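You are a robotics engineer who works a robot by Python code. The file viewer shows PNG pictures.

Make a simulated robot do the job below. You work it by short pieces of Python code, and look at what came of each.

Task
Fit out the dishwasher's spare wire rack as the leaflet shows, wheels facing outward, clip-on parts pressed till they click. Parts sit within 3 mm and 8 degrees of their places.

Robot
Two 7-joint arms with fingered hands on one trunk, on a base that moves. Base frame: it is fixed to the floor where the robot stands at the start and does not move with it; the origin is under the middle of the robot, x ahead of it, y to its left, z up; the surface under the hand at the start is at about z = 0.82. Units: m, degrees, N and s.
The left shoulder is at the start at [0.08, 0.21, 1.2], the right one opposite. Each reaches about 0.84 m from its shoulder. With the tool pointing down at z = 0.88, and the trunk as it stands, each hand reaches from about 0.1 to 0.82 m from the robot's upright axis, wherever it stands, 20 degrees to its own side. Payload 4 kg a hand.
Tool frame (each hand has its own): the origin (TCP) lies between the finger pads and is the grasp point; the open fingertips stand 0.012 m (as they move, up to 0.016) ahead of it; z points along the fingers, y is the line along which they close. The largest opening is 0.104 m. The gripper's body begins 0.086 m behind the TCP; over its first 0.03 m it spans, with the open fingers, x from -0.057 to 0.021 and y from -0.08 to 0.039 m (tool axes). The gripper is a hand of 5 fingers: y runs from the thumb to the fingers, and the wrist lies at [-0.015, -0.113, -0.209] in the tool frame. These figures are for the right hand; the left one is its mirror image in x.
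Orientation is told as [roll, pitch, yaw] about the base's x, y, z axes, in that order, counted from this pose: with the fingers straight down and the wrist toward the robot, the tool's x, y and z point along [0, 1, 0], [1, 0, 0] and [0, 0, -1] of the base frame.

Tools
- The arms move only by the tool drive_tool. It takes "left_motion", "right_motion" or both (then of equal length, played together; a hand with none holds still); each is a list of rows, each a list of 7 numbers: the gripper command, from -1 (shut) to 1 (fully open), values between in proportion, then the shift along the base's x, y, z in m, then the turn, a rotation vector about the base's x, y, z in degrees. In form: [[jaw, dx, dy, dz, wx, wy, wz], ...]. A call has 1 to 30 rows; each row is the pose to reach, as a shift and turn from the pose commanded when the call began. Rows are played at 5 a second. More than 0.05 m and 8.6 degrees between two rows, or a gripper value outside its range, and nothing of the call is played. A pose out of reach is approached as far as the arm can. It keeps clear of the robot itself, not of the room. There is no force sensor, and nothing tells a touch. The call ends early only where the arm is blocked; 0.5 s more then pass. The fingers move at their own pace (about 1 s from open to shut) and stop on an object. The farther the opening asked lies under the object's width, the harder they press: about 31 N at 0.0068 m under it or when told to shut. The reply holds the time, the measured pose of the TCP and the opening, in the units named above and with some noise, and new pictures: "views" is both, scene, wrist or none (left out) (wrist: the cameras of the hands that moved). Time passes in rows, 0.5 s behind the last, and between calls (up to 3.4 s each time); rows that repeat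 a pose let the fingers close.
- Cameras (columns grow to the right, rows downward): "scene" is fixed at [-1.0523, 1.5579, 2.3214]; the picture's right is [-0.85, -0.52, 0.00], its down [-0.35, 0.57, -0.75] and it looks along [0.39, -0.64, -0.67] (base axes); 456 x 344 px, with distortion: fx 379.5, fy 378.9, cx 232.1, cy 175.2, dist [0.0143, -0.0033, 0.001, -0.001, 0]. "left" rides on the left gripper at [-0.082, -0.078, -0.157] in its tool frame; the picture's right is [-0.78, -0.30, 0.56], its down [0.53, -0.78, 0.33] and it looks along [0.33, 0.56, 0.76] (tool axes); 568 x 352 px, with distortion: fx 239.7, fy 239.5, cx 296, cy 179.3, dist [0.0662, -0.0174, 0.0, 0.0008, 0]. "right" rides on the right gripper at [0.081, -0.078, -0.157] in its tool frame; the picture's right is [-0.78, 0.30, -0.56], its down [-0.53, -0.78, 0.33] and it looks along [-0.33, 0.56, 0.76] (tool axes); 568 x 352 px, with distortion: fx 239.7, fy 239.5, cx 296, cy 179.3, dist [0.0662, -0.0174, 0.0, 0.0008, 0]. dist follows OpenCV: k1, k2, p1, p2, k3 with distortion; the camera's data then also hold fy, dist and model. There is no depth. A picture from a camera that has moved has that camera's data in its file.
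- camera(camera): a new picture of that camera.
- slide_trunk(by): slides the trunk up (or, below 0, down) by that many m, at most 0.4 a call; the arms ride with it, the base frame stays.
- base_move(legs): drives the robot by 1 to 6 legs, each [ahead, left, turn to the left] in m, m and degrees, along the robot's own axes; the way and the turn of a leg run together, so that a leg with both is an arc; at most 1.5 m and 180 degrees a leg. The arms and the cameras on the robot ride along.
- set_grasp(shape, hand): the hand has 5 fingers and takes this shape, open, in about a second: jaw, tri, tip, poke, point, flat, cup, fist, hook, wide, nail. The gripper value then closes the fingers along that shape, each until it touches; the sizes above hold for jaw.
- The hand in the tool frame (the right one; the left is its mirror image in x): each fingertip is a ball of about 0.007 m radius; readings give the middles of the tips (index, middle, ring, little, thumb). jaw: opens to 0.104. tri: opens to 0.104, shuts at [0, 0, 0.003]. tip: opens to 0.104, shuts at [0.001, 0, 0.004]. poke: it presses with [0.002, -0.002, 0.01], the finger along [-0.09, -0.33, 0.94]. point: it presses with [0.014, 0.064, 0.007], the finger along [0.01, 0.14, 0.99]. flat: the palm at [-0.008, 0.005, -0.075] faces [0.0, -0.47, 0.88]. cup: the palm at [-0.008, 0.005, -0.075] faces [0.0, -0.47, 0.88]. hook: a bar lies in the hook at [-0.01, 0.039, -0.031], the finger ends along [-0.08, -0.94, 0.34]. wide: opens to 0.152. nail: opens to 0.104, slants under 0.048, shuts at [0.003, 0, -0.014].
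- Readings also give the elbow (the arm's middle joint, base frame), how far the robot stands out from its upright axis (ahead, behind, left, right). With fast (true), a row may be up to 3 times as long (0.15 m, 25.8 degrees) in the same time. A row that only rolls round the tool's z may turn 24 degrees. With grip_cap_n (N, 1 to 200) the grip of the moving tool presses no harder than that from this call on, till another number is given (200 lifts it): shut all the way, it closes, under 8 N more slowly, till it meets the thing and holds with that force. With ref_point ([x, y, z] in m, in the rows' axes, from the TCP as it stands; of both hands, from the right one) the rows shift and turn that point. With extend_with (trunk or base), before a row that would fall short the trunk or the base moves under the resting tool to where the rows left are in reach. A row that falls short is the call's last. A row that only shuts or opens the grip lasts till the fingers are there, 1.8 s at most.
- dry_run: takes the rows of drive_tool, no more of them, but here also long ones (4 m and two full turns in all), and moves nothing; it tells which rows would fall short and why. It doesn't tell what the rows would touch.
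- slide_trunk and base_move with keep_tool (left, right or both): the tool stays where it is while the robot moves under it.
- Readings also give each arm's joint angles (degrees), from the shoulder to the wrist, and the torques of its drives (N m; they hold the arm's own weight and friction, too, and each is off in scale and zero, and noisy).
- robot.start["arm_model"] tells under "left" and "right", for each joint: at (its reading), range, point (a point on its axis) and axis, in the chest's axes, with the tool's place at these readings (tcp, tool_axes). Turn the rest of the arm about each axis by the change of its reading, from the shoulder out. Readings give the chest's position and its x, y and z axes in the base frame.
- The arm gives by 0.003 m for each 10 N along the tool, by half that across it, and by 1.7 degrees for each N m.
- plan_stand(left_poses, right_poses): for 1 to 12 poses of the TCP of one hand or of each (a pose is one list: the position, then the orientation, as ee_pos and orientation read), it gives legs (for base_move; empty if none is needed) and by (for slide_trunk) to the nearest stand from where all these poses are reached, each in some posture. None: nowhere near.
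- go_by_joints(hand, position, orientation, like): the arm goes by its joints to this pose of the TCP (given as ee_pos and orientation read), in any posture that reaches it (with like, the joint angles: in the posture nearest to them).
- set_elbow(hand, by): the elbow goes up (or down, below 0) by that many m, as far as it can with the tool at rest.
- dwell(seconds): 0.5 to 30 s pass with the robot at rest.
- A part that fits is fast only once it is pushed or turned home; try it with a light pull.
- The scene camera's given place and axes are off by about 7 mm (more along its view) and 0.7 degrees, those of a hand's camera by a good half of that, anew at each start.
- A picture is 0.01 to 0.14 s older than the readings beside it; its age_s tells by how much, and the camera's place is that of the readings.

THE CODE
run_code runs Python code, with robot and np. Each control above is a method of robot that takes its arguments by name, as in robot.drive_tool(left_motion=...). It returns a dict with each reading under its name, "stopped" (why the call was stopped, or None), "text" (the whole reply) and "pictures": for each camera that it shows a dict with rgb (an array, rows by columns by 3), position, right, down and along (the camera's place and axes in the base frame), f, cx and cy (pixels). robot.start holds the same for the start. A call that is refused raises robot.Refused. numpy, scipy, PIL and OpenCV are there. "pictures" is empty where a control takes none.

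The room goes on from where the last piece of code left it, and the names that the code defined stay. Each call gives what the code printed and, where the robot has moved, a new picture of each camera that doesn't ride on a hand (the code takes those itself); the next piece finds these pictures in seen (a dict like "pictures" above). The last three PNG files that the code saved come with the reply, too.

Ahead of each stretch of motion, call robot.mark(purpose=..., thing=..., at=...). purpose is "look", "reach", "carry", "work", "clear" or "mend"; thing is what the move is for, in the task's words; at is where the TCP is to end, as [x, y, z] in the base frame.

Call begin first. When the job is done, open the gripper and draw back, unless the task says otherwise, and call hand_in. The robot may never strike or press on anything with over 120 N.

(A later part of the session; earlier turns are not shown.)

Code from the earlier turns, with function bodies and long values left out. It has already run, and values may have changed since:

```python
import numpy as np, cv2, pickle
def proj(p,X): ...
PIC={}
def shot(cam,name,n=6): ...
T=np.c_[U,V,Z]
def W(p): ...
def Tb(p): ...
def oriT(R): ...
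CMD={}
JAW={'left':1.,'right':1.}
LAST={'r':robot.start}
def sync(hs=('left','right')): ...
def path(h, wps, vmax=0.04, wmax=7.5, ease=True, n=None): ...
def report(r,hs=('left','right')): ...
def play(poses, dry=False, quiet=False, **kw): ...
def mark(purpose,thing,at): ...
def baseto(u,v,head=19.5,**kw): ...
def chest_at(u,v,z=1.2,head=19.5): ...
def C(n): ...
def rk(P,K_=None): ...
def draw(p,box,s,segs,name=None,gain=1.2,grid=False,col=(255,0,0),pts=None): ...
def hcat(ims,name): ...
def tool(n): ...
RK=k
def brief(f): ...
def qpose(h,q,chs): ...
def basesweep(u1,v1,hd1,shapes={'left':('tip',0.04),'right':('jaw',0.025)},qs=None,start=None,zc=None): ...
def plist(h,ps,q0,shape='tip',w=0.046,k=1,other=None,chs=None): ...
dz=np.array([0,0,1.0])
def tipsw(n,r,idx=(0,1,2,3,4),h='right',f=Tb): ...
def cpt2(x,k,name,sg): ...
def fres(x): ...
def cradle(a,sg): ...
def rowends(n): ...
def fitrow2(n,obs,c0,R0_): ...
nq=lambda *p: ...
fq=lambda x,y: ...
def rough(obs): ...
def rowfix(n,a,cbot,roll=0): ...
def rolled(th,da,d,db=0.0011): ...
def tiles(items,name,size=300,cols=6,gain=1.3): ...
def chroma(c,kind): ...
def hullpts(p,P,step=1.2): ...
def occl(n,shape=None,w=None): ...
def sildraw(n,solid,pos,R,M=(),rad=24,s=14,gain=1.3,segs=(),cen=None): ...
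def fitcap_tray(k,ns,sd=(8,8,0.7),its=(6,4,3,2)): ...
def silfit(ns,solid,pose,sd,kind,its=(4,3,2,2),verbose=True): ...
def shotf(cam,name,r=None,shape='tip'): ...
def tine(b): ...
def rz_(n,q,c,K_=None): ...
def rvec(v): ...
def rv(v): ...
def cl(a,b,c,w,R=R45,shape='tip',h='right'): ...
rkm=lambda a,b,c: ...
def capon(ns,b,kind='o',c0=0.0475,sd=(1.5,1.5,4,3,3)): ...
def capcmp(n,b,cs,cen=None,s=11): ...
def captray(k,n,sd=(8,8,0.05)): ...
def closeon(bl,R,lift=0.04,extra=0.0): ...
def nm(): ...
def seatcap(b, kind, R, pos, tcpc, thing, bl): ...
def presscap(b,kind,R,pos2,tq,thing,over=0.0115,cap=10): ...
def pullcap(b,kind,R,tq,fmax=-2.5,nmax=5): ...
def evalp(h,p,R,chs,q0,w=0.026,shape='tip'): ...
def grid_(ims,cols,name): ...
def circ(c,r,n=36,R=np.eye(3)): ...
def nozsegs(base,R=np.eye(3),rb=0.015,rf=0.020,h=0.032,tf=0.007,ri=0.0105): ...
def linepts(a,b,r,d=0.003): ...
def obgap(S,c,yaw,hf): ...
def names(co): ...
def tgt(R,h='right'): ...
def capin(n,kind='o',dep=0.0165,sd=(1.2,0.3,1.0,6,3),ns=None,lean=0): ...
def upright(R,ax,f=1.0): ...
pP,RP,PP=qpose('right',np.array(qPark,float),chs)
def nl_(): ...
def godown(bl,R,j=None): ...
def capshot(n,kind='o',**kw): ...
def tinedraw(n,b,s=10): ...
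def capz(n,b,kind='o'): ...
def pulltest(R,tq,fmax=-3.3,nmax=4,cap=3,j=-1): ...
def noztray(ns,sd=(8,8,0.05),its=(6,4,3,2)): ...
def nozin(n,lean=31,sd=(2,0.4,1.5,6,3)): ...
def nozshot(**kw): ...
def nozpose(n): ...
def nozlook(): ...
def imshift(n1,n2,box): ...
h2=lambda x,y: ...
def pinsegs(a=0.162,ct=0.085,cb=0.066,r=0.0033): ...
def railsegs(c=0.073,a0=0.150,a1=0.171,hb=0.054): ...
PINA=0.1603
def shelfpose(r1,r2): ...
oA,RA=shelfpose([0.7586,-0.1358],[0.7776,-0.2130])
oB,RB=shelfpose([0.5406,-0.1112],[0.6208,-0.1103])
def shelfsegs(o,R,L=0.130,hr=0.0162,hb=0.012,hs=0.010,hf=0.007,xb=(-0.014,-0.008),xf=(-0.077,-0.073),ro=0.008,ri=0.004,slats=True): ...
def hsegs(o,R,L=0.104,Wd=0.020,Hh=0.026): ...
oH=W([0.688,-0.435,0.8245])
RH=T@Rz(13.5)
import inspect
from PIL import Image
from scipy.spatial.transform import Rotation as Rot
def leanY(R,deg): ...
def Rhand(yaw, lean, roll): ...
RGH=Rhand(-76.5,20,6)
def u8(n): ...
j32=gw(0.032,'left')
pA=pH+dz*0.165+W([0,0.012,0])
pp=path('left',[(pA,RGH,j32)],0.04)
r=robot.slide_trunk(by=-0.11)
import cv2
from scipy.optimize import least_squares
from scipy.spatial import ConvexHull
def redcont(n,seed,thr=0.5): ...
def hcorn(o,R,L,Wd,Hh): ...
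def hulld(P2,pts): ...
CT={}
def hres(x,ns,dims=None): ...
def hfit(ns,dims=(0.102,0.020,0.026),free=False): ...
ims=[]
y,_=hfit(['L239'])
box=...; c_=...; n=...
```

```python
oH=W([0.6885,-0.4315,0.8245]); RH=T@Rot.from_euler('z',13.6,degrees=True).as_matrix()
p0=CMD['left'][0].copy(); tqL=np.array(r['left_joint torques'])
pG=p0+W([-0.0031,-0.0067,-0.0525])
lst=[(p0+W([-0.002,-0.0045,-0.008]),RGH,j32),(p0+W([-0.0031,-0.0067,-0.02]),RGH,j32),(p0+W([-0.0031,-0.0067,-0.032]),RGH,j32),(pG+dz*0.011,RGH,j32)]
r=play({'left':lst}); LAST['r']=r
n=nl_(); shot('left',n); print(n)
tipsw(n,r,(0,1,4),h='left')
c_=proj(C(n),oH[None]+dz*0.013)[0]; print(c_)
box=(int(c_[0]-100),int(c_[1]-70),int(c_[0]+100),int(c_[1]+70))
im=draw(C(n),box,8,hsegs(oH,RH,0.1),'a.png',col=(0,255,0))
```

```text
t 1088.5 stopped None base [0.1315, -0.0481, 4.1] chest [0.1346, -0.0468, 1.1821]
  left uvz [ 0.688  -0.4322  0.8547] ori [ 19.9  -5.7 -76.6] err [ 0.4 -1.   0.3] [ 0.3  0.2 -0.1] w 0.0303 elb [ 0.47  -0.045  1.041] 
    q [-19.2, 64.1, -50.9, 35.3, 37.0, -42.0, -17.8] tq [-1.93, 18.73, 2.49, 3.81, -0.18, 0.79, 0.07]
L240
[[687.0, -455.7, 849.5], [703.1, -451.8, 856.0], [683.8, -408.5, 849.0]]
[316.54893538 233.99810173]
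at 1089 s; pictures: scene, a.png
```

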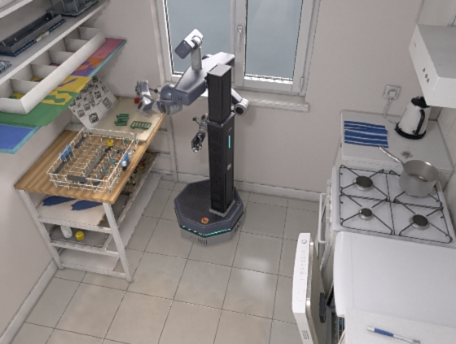

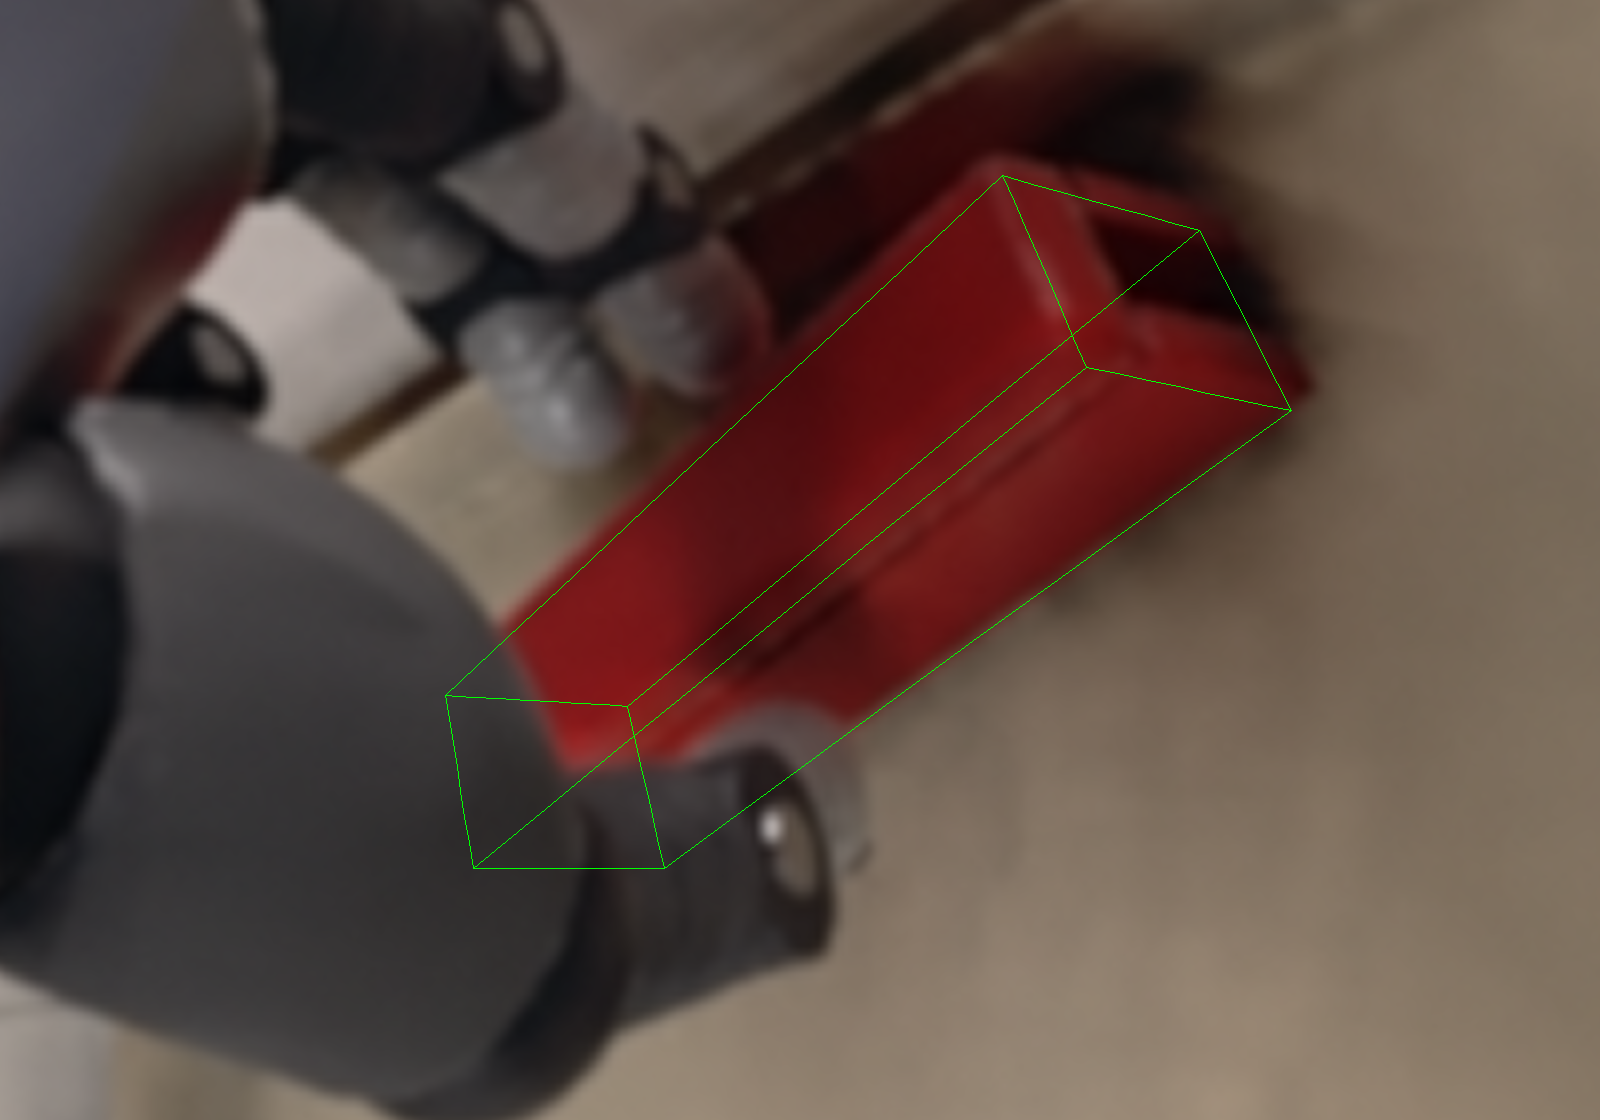

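```python
lst=[(pG+dz*0.004,RGH,j32),(pG,RGH,j32),(pG,RGH,-1),(pG,RGH,-1)]
r=play({'left':lst},grip_cap_n=14); LAST['r']=r
n=nl_(); shot('left',n); print(n)
tipsw(n,r,(0,1,4),h='left'); print(r['left_fingertips'])
box=(int(c_[0]-110),int(c_[1]-70),int(c_[0]+90),int(c_[1]+70))
im=draw(C(n),box,8,hsegs(oH,RH,0.1),'a.png',col=(0,255,0))
```

```text
t 1090.6 stopped None base [0.1315, -0.0481, 4.1] chest [0.1345, -0.0467, 1.1821]
  left uvz [ 0.6886 -0.4335  0.8442] ori [ 19.9  -5.7 -76.6] err [ 1.  -2.3  0.8] [ 0.3  0.2 -0.1] w 0.0121 elb [ 0.465 -0.047  1.038] 
    q [-19.8, 63.5, -50.7, 33.7, 37.1, -40.3, -18.3] tq [-2.08, 18.57, 2.57, 3.91, -0.1, 0.77, -0.01]
L241
[[684.4, -445.9, 837.4], [699.0, -442.9, 843.7], [685.4, -415.6, 838.8]]
[[-0.0092, 0.012, 0.0048], [0.0069, 0.0131, 0.0039], [0.0249, -0.0072, -0.0596], [0.0359, -0.0084, -0.0654], [-0.0002, -0.0169, 0.0034]]
at 1091 s; pictures: scene, a.png
```

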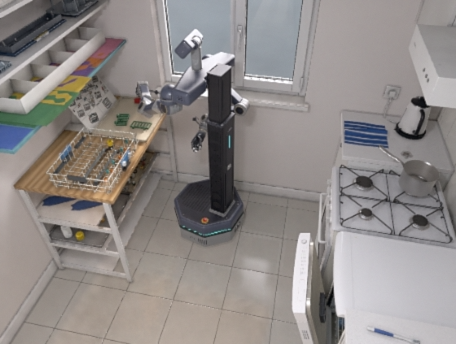

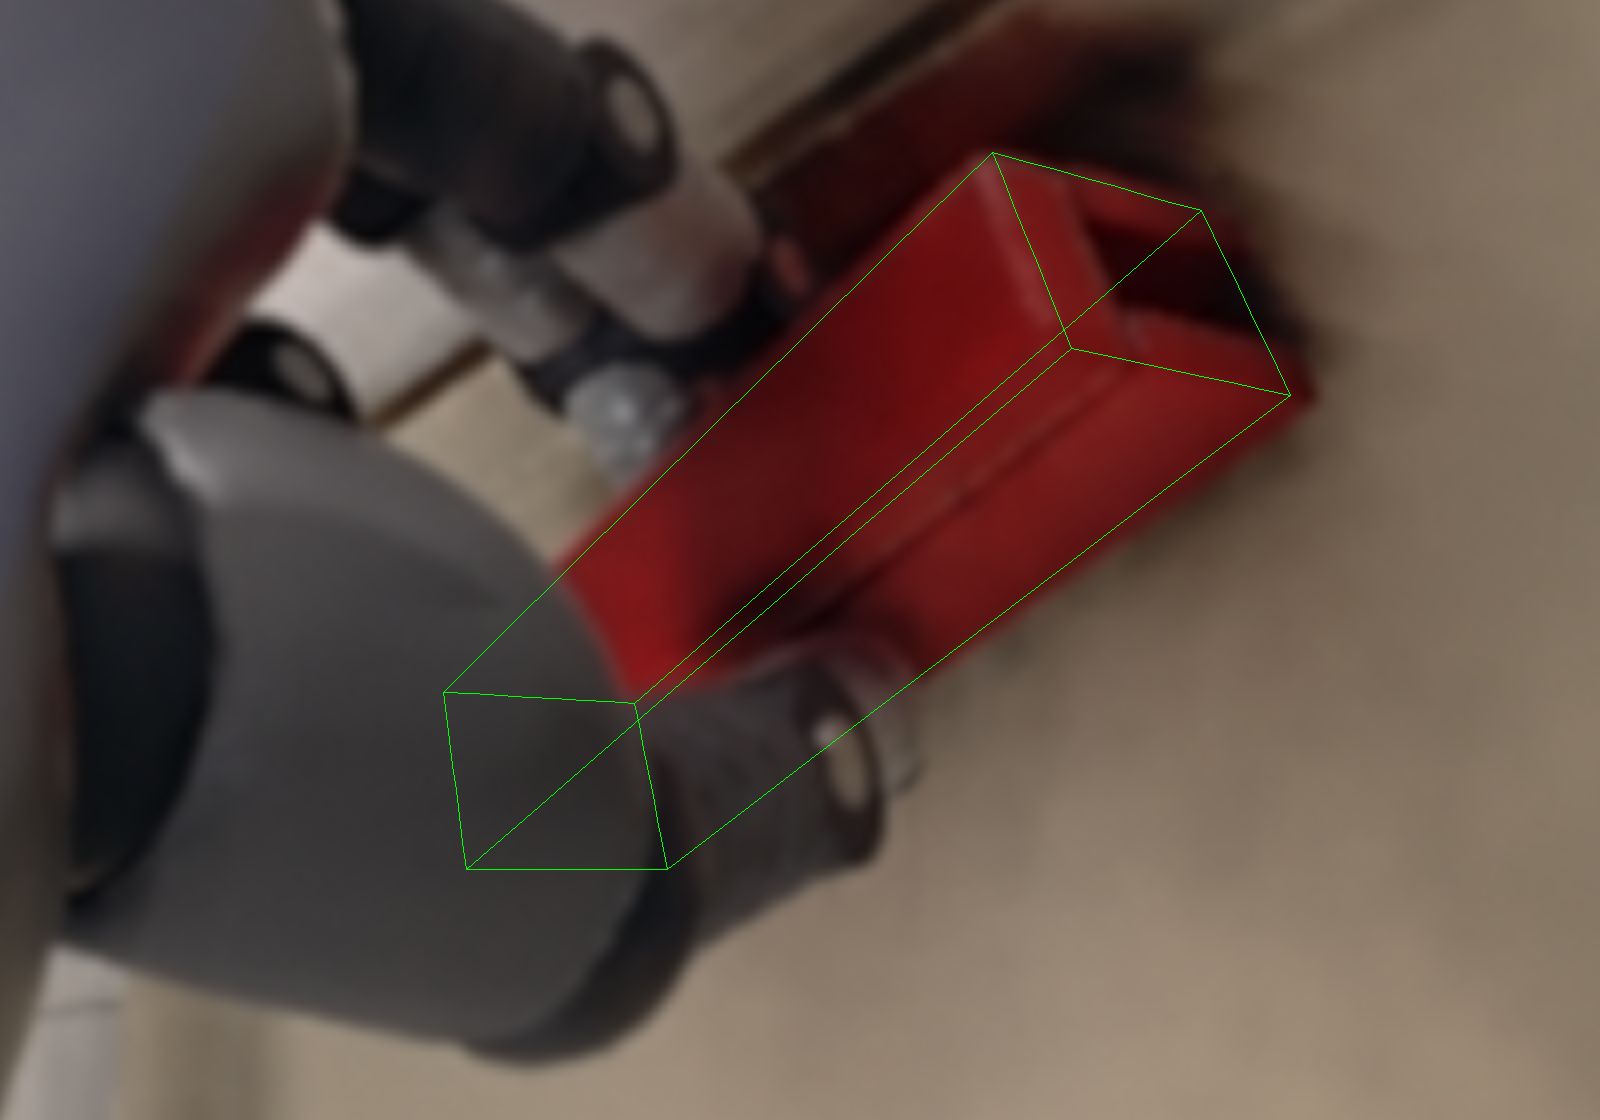

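```python
mark('carry','red handle',W([0.621,-0.033,1.02]))
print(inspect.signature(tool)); tL=tool('L241'); print(tL)
oH=W([0.6877,-0.4312,0.8245])
HinT=(tL[1].T@(oH-tL[0]), tL[1].T@RH); print(HinT)
lst=[(pG+dz*0.004,RGH,-1),(pG+dz*0.014,RGH,-1),(pG+W([-0.002,0.006,0.032]),RGH,-1),(pG+W([-0.006,0.02,0.052]),RGH,-1)]
r=play({'left':lst}); LAST['r']=r
n=nl_(); shot('left',n); print(n)
def hnow(n):
    t=tool(n); return t[0]+t[1]@HinT[0], t[1]@HinT[1]
o,R=hnow(n)
im=draw(C(n),box,8,hsegs(o,R,0.1),'a.png',col=(0,255,0))
qL=np.array(r['left_joint angles'])
p1=CMD['left'][0]+dz*0.11; p2=W([0.621,-0.033,1.02])
q=plist('left',[(p1+(p2-p1)*s,RGH) for s in np.linspace(0,1,6)],qL,'tri',0.02,chs=chest_at(0.108,-0.089,1.292,4.1))
```

```text
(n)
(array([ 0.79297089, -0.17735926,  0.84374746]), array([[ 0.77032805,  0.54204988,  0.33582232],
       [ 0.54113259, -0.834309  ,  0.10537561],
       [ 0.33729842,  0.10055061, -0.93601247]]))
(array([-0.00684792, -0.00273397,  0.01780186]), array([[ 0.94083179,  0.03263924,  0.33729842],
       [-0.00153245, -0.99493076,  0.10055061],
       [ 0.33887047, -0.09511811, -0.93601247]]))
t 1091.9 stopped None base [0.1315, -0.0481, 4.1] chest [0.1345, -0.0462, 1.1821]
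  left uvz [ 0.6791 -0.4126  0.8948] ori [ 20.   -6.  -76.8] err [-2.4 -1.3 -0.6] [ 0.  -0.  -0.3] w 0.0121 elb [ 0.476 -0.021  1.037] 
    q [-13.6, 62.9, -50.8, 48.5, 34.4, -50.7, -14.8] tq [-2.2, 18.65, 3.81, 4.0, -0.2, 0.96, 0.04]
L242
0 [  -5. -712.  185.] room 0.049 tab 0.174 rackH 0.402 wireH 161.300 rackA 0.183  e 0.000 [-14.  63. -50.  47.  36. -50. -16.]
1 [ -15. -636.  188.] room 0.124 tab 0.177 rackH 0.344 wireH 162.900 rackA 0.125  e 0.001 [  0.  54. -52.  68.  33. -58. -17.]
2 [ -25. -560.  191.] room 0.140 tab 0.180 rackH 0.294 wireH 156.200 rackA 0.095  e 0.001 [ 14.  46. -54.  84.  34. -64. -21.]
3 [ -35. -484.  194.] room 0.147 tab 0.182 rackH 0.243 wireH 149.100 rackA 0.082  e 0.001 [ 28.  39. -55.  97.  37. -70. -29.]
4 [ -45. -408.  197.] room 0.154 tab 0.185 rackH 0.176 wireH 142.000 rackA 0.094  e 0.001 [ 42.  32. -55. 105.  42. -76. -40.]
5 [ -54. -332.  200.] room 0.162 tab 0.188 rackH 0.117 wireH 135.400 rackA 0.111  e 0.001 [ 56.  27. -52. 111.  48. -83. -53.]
at 1092 s; pictures: scene, a.png
```

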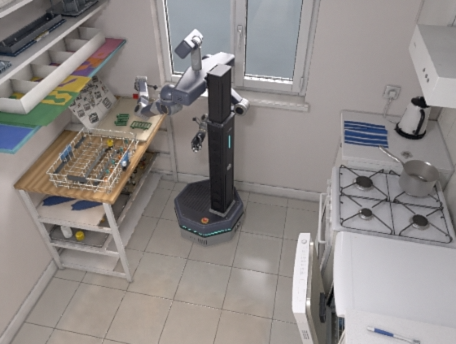

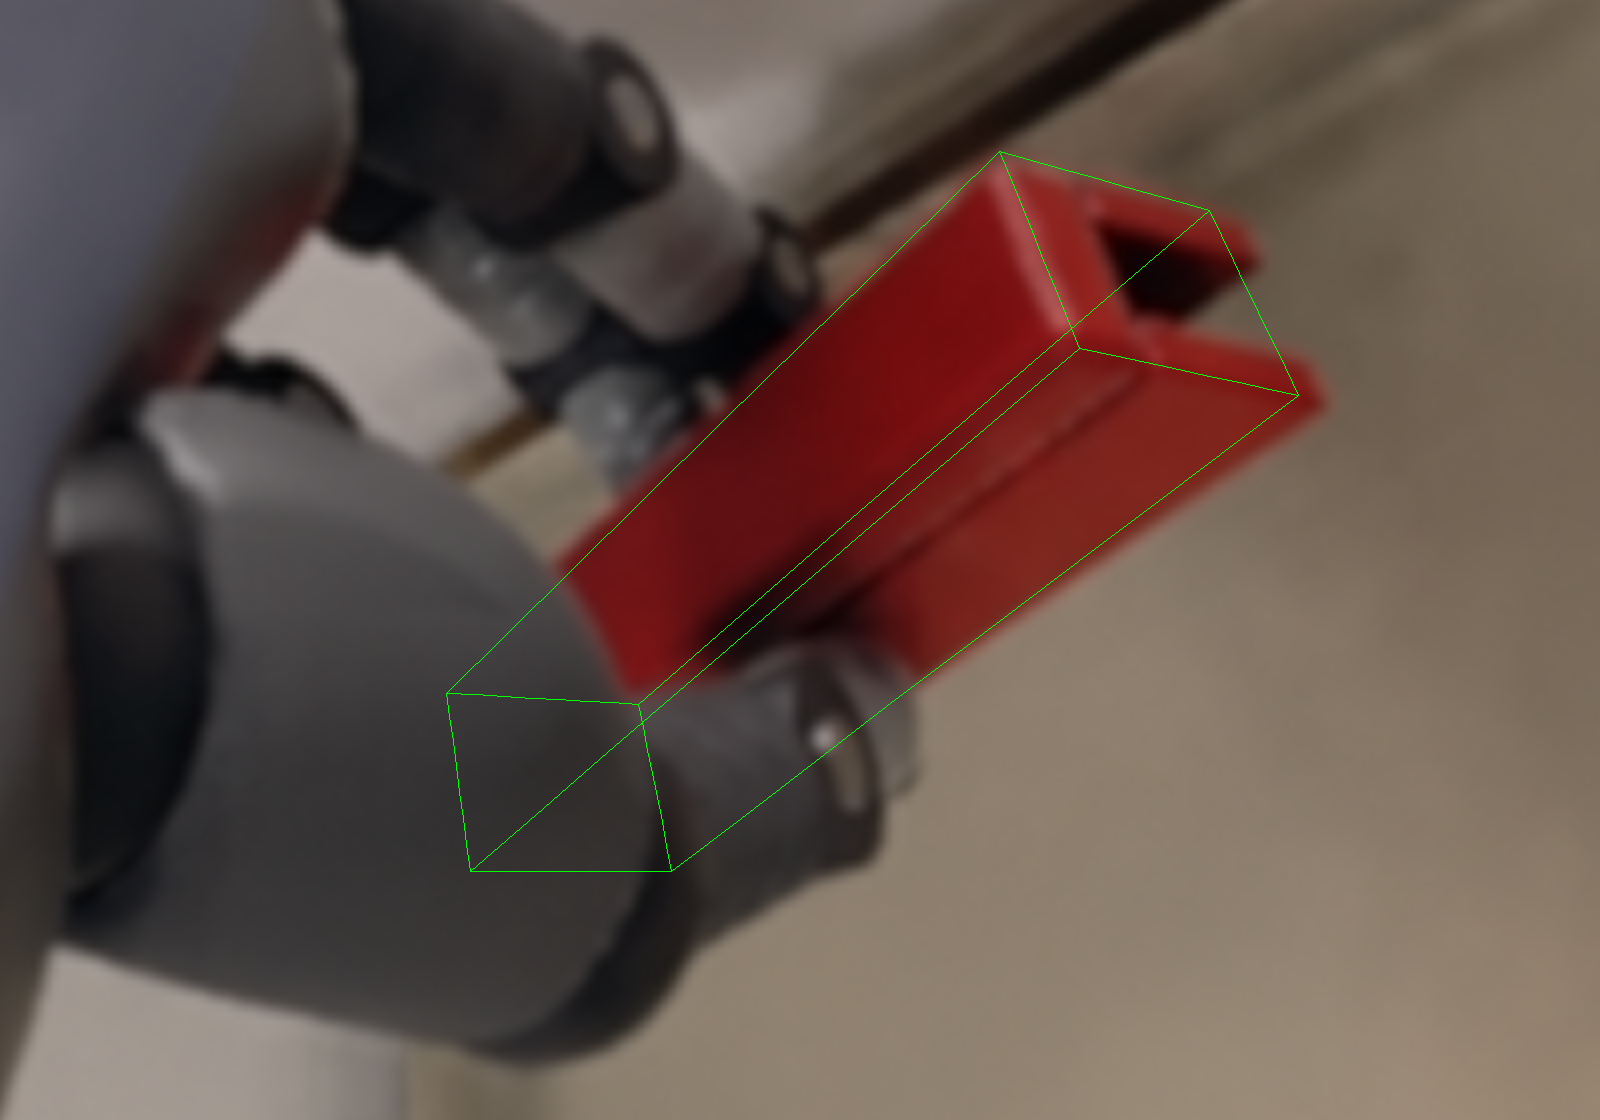

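```python
print(Tb(oA),oriT(RA) if 0 else (T.T@RA).round(3)); print(Tb(oB),(T.T@RB).round(3))
am=robot.start['arm_model']['right']; print({k:(v if k!='joints' else None) for k,v in am.items()} if isinstance(am,dict) else am)
def shelf_tcp(o,R,x=-0.044,z=0.011):
    p=o+R@np.array([x,0,z]); Rh=np.c_[R[:,0],-R[:,1],-R[:,2]]
    return p,Rh
def shelf_target(b): 
    return rkm([PINA,b,73]), T@Rot.from_euler('z',RK['yaw'],degrees=True).as_matrix()
print(RK)
PP={'A':shelf_tcp(oA,RA),'B':shelf_tcp(oB,RB),'PR':shelf_tcp(*shelf_target(-120)),'PL':shelf_tcp(*shelf_target(120))}
for k,(p,R) in PP.items(): print(k,Tb(p).round(3),oriT(R))
```

```text
[ 0.7681 -0.1744  0.8245] [[ 0.971 -0.239  0.   ]
 [ 0.239  0.971  0.   ]
 [ 0.     0.     1.   ]]
[ 0.5807  -0.11075  0.8245 ] [[-0.011 -1.     0.   ]
 [ 1.    -0.011  0.   ]
 [ 0.     0.     1.   ]]
{'at': [-23.82, 78.46, 22.7, 82.65, -32.44, -115.53, -14.48], 'range': [[-107.0, 107.0], [-66.0, 124.0], [-147.0, 147.0], [2.0, 147.0], [-164.0, 164.0], [-115.0, 115.0], [-172.0, 172.0]], 'point': [[0.0763, -0.2114, 0.0701], [0.0765, -0.2114, 0.0001], [0.1572, -0.1757, -0.0176], [0.3391, -0.087, -0.0771], [0.3638, -0.1173, 0.0129], [0.4524, -0.1635, 0.1907], [0.4948, -0.1635, 0.135]], 'axis': [[0.0029, 0.0011, -1.0], [0.4039, -0.9148, 0.0002], [0.8969, 0.396, -0.1969], [0.3031, -0.8747, -0.3782], [0.4341, -0.2266, 0.8719], [-0.1993, -0.968, -0.1523], [0.6057, 0.0005, -0.7957]], 'slides': [False, False, False, False, False, False, False], 'tcp': [0.5668, -0.1484, -0.0179], 'tool_axes': [[0.0003, 1.0, 0.0009], [1.0, -0.0003, 0.0048], [0.0048, 0.0009, -1.0]]}
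{'u': 0.6657742749750143, 'v': 0.3003416222360779, 'z': np.float64(0.8204125969646323), 'yaw': 1.668062169514098, 'pa': np.float64(0.0751612886420104), 'pb': np.float64(0.03992637904219625), 'z1': 0.009085207495969392, 'z2': np.float64(0.005345805147070221), 'A': np.float64(0.1764949821890699), 'B': np.float64(0.21804942021989154), 'H': np.float64(0.11179589295551888), 'A2': np.float64(0.17623924222416887), 'B2': np.float64(0.21782713788566302), 'H2': np.float64(0.05968478335596979), 'Av': np.float64(0.1736817782418502), 'Bv': np.float64(0.21492797100663294), 'at': np.float64(-0.12869386055721702), 'hT': 0.094, 'hS': 0.064}
Traceback (most recent call last):
  File "code697", line 9, in <module>
    PP={'A':shelf_tcp(oA,RA),'B':shelf_tcp(oB,RB),'PR':shelf_tcp(*shelf_target(-120)),'PL':shelf_tcp(*shelf_target(120))}
                                                                  ~~~~~~~~~~~~^^^^^^
  File "code697", line 7, in shelf_target
    return rkm([PINA,b,73]), T@Rot.from_euler('z',RK['yaw'],degrees=True).as_matrix()
           ~~~^^^^^^^^^^^^^
TypeError: <lambda>() missing 2 required positional arguments: 'b' and 'c'
at 1092 s; pictures: none, as the robot has not moved
```

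```python
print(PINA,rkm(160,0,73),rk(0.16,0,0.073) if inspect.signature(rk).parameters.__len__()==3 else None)
PA_=PINA if PINA>1 else PINA*1000
def shelf_target(b): 
    return rkm(PA_,b,73), T@Rot.from_euler('z',RK['yaw'],degrees=True).as_matrix()
PP={'A':shelf_tcp(oA,RA),'B':shelf_tcp(oB,RB),'PR':shelf_tcp(*shelf_target(-120)),'PL':shelf_tcp(*shelf_target(120))}
for k,(p,R) in PP.items(): print(k,Tb(p).round(3),oriT(R))
qR0=np.array([-40,7,-28,128,-12,-100,19.])
for st in [(0.16,0.2,1.29,29.5),(0.15,0.35,1.25,29.5),(0.15,0.42,1.22,29.5),(0.15,0.42,1.22,39.5),(0.15,0.5,1.22,29.5),(0.15,0.6,1.22,29.5),(0.15,0.7,1.25,29.5)]:
    print(st)
    for k,(p,R) in PP.items():
        e,g,kk,q=evalp('right',p,R,chest_at(*st),np.array([-30,30,20,80,-20,-70,0.]),0.0475,'tri')
        P=qpose('right',q,chest_at(*st))
        if e<1: print('   ',k,'e %.2f g %.3f'%(e,g),kk,q.round(0), 'elb',Tb(P[2][3]).round(3) if 0 else '')
```

```text
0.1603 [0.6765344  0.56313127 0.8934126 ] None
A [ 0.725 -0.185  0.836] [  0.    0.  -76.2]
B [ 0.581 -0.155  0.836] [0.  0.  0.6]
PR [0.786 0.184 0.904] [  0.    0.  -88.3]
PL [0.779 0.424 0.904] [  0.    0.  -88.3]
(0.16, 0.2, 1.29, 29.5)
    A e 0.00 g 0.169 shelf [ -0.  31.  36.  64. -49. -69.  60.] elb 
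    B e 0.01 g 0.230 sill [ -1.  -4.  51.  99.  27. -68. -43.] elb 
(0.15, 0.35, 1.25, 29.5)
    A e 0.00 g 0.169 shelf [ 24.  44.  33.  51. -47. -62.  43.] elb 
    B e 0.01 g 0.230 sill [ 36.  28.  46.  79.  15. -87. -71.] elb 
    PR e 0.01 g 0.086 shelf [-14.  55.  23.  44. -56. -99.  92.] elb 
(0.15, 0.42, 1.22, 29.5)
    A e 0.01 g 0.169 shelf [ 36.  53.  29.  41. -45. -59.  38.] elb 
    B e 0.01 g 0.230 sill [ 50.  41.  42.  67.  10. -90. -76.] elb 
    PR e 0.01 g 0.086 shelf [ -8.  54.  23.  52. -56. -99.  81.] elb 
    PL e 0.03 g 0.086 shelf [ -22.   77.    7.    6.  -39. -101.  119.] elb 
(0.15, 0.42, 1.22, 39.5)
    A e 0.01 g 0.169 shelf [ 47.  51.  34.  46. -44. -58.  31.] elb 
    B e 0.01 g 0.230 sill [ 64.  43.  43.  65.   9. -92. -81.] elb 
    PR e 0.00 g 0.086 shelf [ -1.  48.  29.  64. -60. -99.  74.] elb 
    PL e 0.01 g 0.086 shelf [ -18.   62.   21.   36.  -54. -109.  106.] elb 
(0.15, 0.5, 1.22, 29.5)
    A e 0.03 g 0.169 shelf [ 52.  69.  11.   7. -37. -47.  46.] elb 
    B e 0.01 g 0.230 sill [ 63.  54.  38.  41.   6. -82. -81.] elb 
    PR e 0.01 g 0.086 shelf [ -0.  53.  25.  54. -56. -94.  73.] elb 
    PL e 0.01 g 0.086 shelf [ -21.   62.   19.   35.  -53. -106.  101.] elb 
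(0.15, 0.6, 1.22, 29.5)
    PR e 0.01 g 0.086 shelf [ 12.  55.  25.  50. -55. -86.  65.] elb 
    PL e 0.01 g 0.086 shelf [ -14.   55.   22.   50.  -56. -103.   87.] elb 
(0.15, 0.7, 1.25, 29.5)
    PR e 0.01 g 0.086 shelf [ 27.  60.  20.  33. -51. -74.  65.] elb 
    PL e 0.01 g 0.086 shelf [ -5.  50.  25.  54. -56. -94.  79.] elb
at 1092 s; pictures: none, as the robot has not moved
```

```python
brief(basesweep)
res=[]
for v in (0.42,0.46,0.50):
  for hd in (34.5,39.5,44.5,49.5):
    for zc in (1.2,1.25,1.29):
        chs=chest_at(0.145,v,zc,hd); out=[]
        for k,dzz in (('A',0),('B',0),('PR',0),('PR',0.05),('PL',0),('PL',0.03)):
            p,R=PP[k]; e,g,kk,q=evalp('right',p+dz*dzz,R,chs,np.array([-10,40,25,70,-40,-80,50.]),0.0475,'tri')
            out.append((e,q[3],q[5]))
        out=np.array(out)
        print(v,hd,zc,'e %.1f'%out[:,0].max(),'q4',out[:,1].round(0),'q6',out[:,2].round(0))
```

```text
basesweep : LAST 'r' [] 'robot x, y, heading' [] unpack_s =>x, y; =>hd; Tb x, y 0 build_li call1 =>b0, zc; copy to_bool pop_jump LAST 'r' [] 'chest position' [] 2 [] =>zc; start to_bool pop_jump start None 2 binary_s =>b0, start; 2 [] =>hd; shapes get_iter h swap build_ma swap get_iter for_iter =>h, h; build_li map_add jump_bac =>o; =>h; arcpts b0, hd u1, v1 build_tu hd1 call4 =>A; A get_iter for_iter unpack_s =>u, v; =>hh; chest_at u, v zc hh call4 =>chs; shapes get_iter for_iter =>h; qpose h, qs to_bool pop_jump qs, h [] jump_for LAST 'r' [] h '_joint angles' + [] chs call3 unpack_s =>p; =>R; =>P; np r_ hS h p R build_li shapes, h [] list_ext call6 call0 armS P call1 build_tu [] =>S; o, h [] append|self min roomgap S call1 values|self call0 call1 tablegap S call1 rackgap S call1 build_tu call1 jump_bac jump_bac print o items|self call0 get_iter h v swap build_ma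 swap get_iter for_iter unpack_s =>h, v; h np min|self v 0 call2 round|self 3 call1 tolist|self call0 map_add jump_bac swap =>v; =>h; 'max base u' round max <code object <genexpr> at make_fun A get_iter call0 call1 3 call2 call3 return_c swap swap =>h; reraise swap swap =>v; =>h; reraise

0.42 34.5 1.2 e 0.0 q4 [45. 67. 58. 60. 24. 26.] q6 [ -62.  -93. -101. -106. -108. -111.]
0.42 34.5 1.25 e 0.0 q4 [37. 61. 54. 58. 16. 21.] q6 [ -55.  -86.  -96. -101. -101. -105.]
0.42 34.5 1.29 e 0.0 q4 [28. 55. 50. 55.  3. 14.] q6 [ -49.  -80.  -92.  -97.  -94. -100.]
0.42 39.5 1.2 e 0.0 q4 [47. 66. 64. 66. 35. 37.] q6 [ -61.  -94. -101. -106. -110. -113.]
0.42 39.5 1.25 e 0.0 q4 [39. 60. 60. 64. 30. 34.] q6 [ -54.  -87.  -96. -101. -105. -108.]
0.42 39.5 1.29 e 0.0 q4 [31. 54. 56. 61. 23. 28.] q6 [ -48.  -81.  -92.  -97. -100. -104.]
0.42 44.5 1.2 e 0.0 q4 [48. 64. 69. 71. 44. 46.] q6 [ -61.  -95. -101. -106. -111. -114.]
0.42 44.5 1.25 e 0.0 q4 [40. 58. 65. 69. 40. 43.] q6 [ -54.  -88.  -96. -101. -107. -110.]
0.42 44.5 1.29 e 0.0 q4 [32. 51. 61. 66. 34. 39.] q6 [ -47.  -81.  -91.  -97. -102. -105.]
0.42 49.5 1.2 e 0.0 q4 [48. 61. 73. 75. 52. 54.] q6 [ -60.  -95. -100. -105. -113. -114.]
0.42 49.5 1.25 e 0.0 q4 [40. 55. 69. 73. 48. 51.] q6 [ -53.  -88.  -95. -100. -108. -110.]
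0.42 49.5 1.29 e 0.0 q4 [32. 48. 65. 70. 43. 47.] q6 [ -46.  -82.  -91.  -96. -103. -107.]
0.46 34.5 1.2 e 0.0 q4 [33. 56. 59. 61. 36. 38.] q6 [ -57.  -90.  -99. -103. -109. -112.]
0.46 34.5 1.25 e 0.0 q4 [23. 49. 55. 59. 30. 34.] q6 [ -50.  -83.  -93.  -99. -103. -107.]
0.46 34.5 1.29 e 0.0 q4 [ 9. 42. 51. 56. 23. 29.] q6 [ -42.  -76.  -89.  -94.  -98. -102.]
0.46 39.5 1.2 e 0.0 q4 [35. 54. 65. 67. 45. 46.] q6 [ -57.  -91.  -99. -103. -111. -114.]
0.46 39.5 1.25 e 0.0 q4 [26. 47. 61. 65. 40. 43.] q6 [ -49.  -83.  -93.  -99. -105. -109.]
0.46 39.5 1.29 e 0.0 q4 [13. 40. 56. 62. 34. 39.] q6 [ -42.  -77.  -89.  -94. -100. -104.]
0.46 44.5 1.2 e 0.0 q4 [36. 51. 69. 71. 52. 54.] q6 [ -56.  -91.  -98. -103. -110. -115.]
0.46 44.5 1.25 e 0.0 q4 [26. 44. 65. 69. 48. 51.] q6 [ -49.  -83.  -93.  -98. -107. -109.]
0.46 44.5 1.29 e 0.0 q4 [14. 37. 61. 66. 43. 47.] q6 [ -41.  -77.  -88.  -94. -102. -105.]
0.46 49.5 1.2 e 0.0 q4 [35. 48. 73. 75. 59. 60.] q6 [ -55.  -90.  -97. -102. -111. -115.]
0.46 49.5 1.25 e 0.0 q4 [26. 41. 69. 73. 55. 57.] q6 [ -48.  -83.  -92.  -97. -107. -109.]
0.46 49.5 1.29 e 0.0 q4 [13. 32. 65. 70. 50. 54.] q6 [ -40.  -76.  -88.  -93. -103. -106.]
0.5 34.5 1.2 e 0.0 q4 [15. 42. 59. 61. 44. 46.] q6 [ -51.  -85.  -96. -101. -109. -112.]
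0.5 34.5 1.25 e 4.0 q4 [ 2. 34. 55. 59. 39. 42.] q6 [ -41.  -77.  -91.  -96. -103. -107.]
0.5 34.5 1.29 e 15.2 q4 [ 2. 24. 51. 56. 34. 38.] q6 [ -35.  -70.  -86.  -92.  -98. -102.]
0.5 39.5 1.2 e 0.0 q4 [17. 39. 64. 66. 52. 53.] q6 [ -51.  -85.  -96. -100. -110. -113.]
0.5 39.5 1.25 e 2.2 q4 [ 2. 31. 60. 64. 47. 50.] q6 [ -41.  -77.  -90.  -96. -104. -108.]
0.5 39.5 1.29 e 13.4 q4 [ 2. 20. 56. 61. 42. 46.] q6 [ -34.  -69.  -86.  -91. -100. -103.]
0.5 44.5 1.2 e 0.0 q4 [18. 35. 68. 70. 58. 60.] q6 [ -50.  -85.  -95. -100. -109. -114.]
0.5 44.5 1.25 e 2.0 q4 [ 2. 26. 65. 68. 54. 57.] q6 [ -40.  -76.  -90.  -95. -105. -107.]
0.5 44.5 1.29 e 13.3 q4 [ 2. 14. 61. 66. 50. 53.] q6 [ -34.  -67.  -85.  -91. -101. -104.]
0.5 49.5 1.2 e 0.0 q4 [16. 30. 72. 74. 64. 66.] q6 [ -49.  -83.  -94.  -99. -111. -114.]
0.5 49.5 1.25 e 3.5 q4 [ 2. 19. 68. 72. 61. 63.] q6 [ -39.  -74.  -89.  -94. -106. -109.]
0.5 49.5 1.29 e 14.9 q4 [ 2.  2. 64. 69. 56. 60.] q6 [ -32.  -63.  -84.  -90. -101. -105.]
at 1092 s; pictures: none, as the robot has not moved
```

```python
p1=CMD['left'][0]+dz*0.07; p2=W([0.621,-0.033,1.04])
chs=chest_at(0.108,-0.089,1.252,4.1)
q=plist('left',[(p1+(p2-p1)*s+dz*0.03*np.sin(np.pi*s),RGH) for s in np.linspace(0,1,6)],qL,'tri',0.02,chs=chs)
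basesweep(0.15,0.42,44.5,{'left':('tri',0.02),'right':('tip',0.025)},qs={'left':q,'right':np.array(r['right_joint angles'])},zc=1.252)
brief(baseto)
```

```text
0 [  -5. -712.  145.] room 0.049 tab 0.134 rackH 0.381 wireH 121.800 rackA 0.147  e 0.000 [-14.  63. -50.  47.  36. -50. -16.]
1 [ -15. -636.  178.] room 0.124 tab 0.166 rackH 0.338 wireH 152.800 rackA 0.099  e 0.001 [  0.  57. -51.  70.  35. -62. -16.]
2 [ -25. -560.  203.] room 0.131 tab 0.192 rackH 0.303 wireH 162.400 rackA 0.077  e 0.001 [ 13.  53. -51.  87.  37. -71. -19.]
3 [ -35. -484.  218.] room 0.131 tab 0.174 rackH 0.253 wireH 162.400 rackA 0.061  e 0.001 [ 25.  48. -50.  99.  41. -78. -24.]
4 [ -45. -408.  222.] room 0.139 tab 0.161 rackH 0.191 wireH 157.100 rackA 0.056  e 0.001 [ 38.  43. -49. 108.  47. -84. -32.]
5 [ -54. -332.  220.] room 0.150 tab 0.160 rackH 0.131 wireH 147.800 rackA 0.072  e 0.001 [ 51.  38. -46. 113.  54. -90. -43.]
{'left': [0.131, 0.134, 0.071], 'right': [0.079, 0.089, 0.083]} max base u 0.177
baseto : LAST 'r' [] 'robot x, y, heading' [] unpack_s =>x, y; =>hd; W u, v 0 build_li call1 None 2 binary_s np array|self x, y build_li call1 - =>d; np radians|self head, hd - call1 =>dth; np radians|self hd call1 dth 2 / + =>a; np cos|self a call1 np sin|self a call1 =>s, c; abs dth call1 1e-06 bool(<) pop_jump 1 jump_for dth 2 / np sin|self dth 2 / call1 / =>k; float k, c d 0 [] * s, d 1 [] * + * call1 float k, s unary_ne d 0 [] * c, d 1 [] * + * call1 float head, hd - call1 build_li =>leg; robot base_move () 'legs' leg build_li build_ma kw dict_mer call1 =>r; sync call0 report r call1 r RET
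at 1092 s; pictures: none, as the robot has not moved
```

```python
def legs_to(wps):
    x,y,hd=LAST['r']['robot x, y, heading']; P=np.array([x,y]); L=[]
    for u,v,h in wps:
        Q=W([u,v,0])[:2]; d=Q-P; dth=np.radians(h-hd); a=np.radians(hd)+dth/2
        k=1 if abs(dth)<1e-6 else (dth/2)/np.sin(dth/2); s,c=np.sin(a),np.cos(a)
        L.append([float(k*(c*d[0]+s*d[1])),float(k*(-s*d[0]+c*d[1])),float(h-hd)]); P=Q; hd=h
    return L
qs={'left':q,'right':np.array(r['right_joint angles'])}; shp={'left':('tri',0.02),'right':('tip',0.025)}
basesweep(0.11,0.22,40,shp,qs=qs,zc=1.252)
basesweep(0.148,0.42,44.5,shp,qs=qs,zc=1.252,start=(0.11,0.22,40))
print(legs_to([(0.11,0.22,40),(0.148,0.42,44.5)]))
```

```text
{'left': [0.147, 0.134, 0.072], 'right': [0.079, 0.14, 0.141]} max base u 0.133
{'left': [0.253, 0.179, 0.098], 'right': [0.364, 0.093, 0.085]} max base u 0.148
[[0.01611734509059956, 0.3139475035572255, 35.9], [0.11241471996098336, 0.1697888137090018, 4.5]]
at 1092 s; pictures: none, as the robot has not moved
```

```python
r=robot.slide_trunk(by=0.07); sync(); LAST['r']=r
print(Tb(CMD['left'][0]),r['chest position'],JAW)
p1=CMD['left'][0]
pp=path('left',[(p1+(p2-p1)*0.4+dz*0.025,RGH,-1),(p2,RGH,-1)],0.045)
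r=play({'left':pp}); LAST['r']=r
n=nl_(); shot('left',n); print(n)
Image.fromarray(u8(n)).resize((1704,1056),Image.LANCZOS).save('a.png')
basesweep(0.11,0.22,40,shp)
```

```text
[ 0.67946787 -0.41240571  0.96310644] [0.1357, -0.0482, 1.2525] {'left': -1, 'right': -0.5384615384615384}
t 1095.8 stopped None base [0.1315, -0.0481, 4.1] chest [0.1337, -0.0456, 1.2514]
  left uvz [ 0.6228 -0.032   1.0417] ori [ 20.2  -6.4 -76.7] err [1.8 1.  1.7] [-0.3 -0.3 -0.2] w 0.0124 elb [0.372 0.213 1.013] 
    q [53.7, 38.9, -49.2, 114.4, 55.6, -88.5, -41.7] tq [-1.91, 10.11, 3.43, 2.26, 0.33, 0.91, 0.04]
L243
{'left': [0.15, 0.138, 0.075], 'right': [0.078, 0.139, 0.14]} max base u 0.133
at 1096 s; pictures: scene, a.png
```

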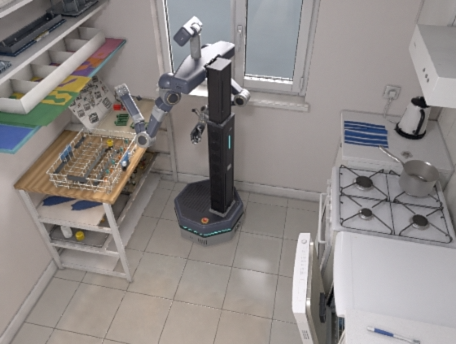

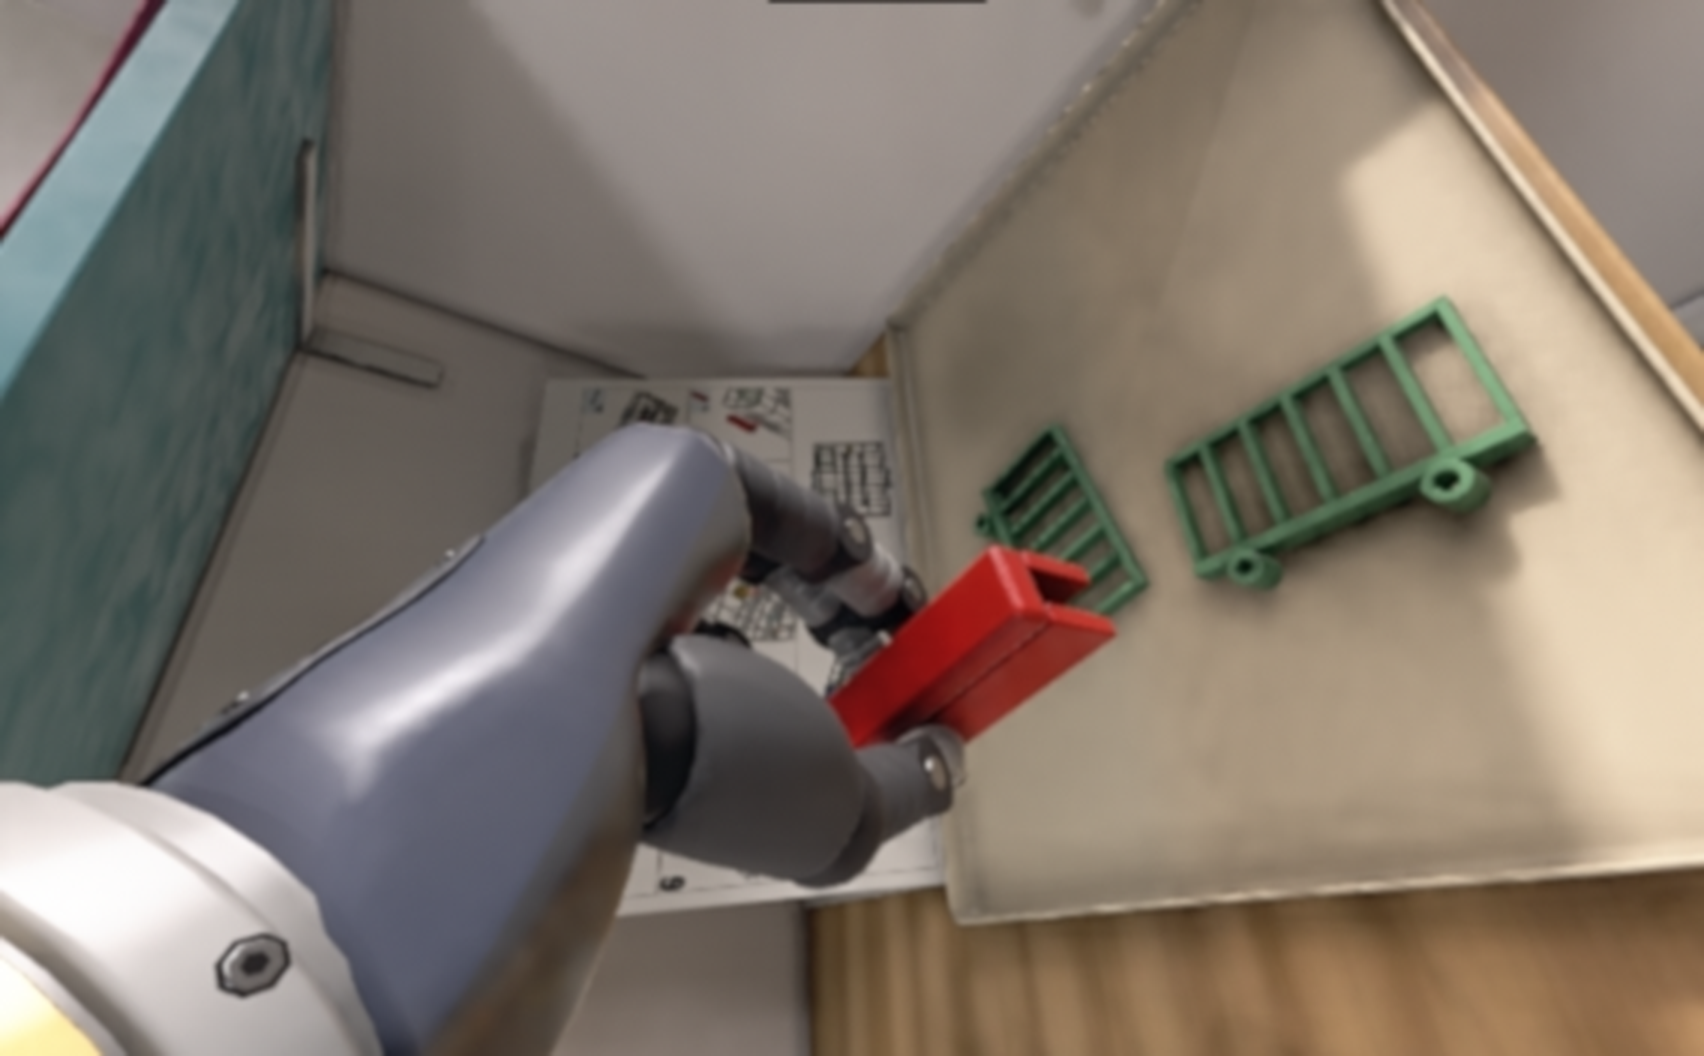

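```python
mark('reach','cup shelf',PP['B'][0])
r=robot.base_move(legs=legs_to([(0.11,0.22,40),(0.148,0.42,44.5)])); sync(); LAST['r']=r; report(r)
x,y,hd=r['robot x, y, heading']; print(Tb(np.array([x,y,0])),hd)
n=nl_(); shot('left',n); print(n)
Image.fromarray(u8(n)).resize((1704,1056),Image.LANCZOS).save('a.png')
```

```text
t 1099.7 stopped None base [0.0034, 0.4465, 43.9] chest [0.0041, 0.4501, 1.2521]
  left uvz [0.5097 0.7936 1.042 ] ori [ 20.1  -6.3 -36.6] err [ 1.3 -1.4  0.6] [-0.   0.  -0.1] w 0.012 elb [0.157 0.822 1.013] 
    q [53.6, 39.1, -49.2, 114.2, 55.6, -88.5, -41.6] tq [-1.85, 10.35, 3.1, 3.0, 0.21, 0.83, 0.06]
  right uvz [0.2127 0.4479 0.7867] ori [72.6 41.9 50.7] err [-1.2 -1.1 -0.1] [0.1 0.  0. ] w 0.0248 elb [0.117 0.148 1.056] 
    q [-6.4, -45.3, 0.1, 100.0, 60.4, -69.8, -0.3] tq [0.63, -3.68, -1.8, 3.36, 0.84, -0.55, 0.16]
[0.15224974 0.41975448 0.        ] 43.9
L244
at 1100 s; pictures: scene, a.png
```

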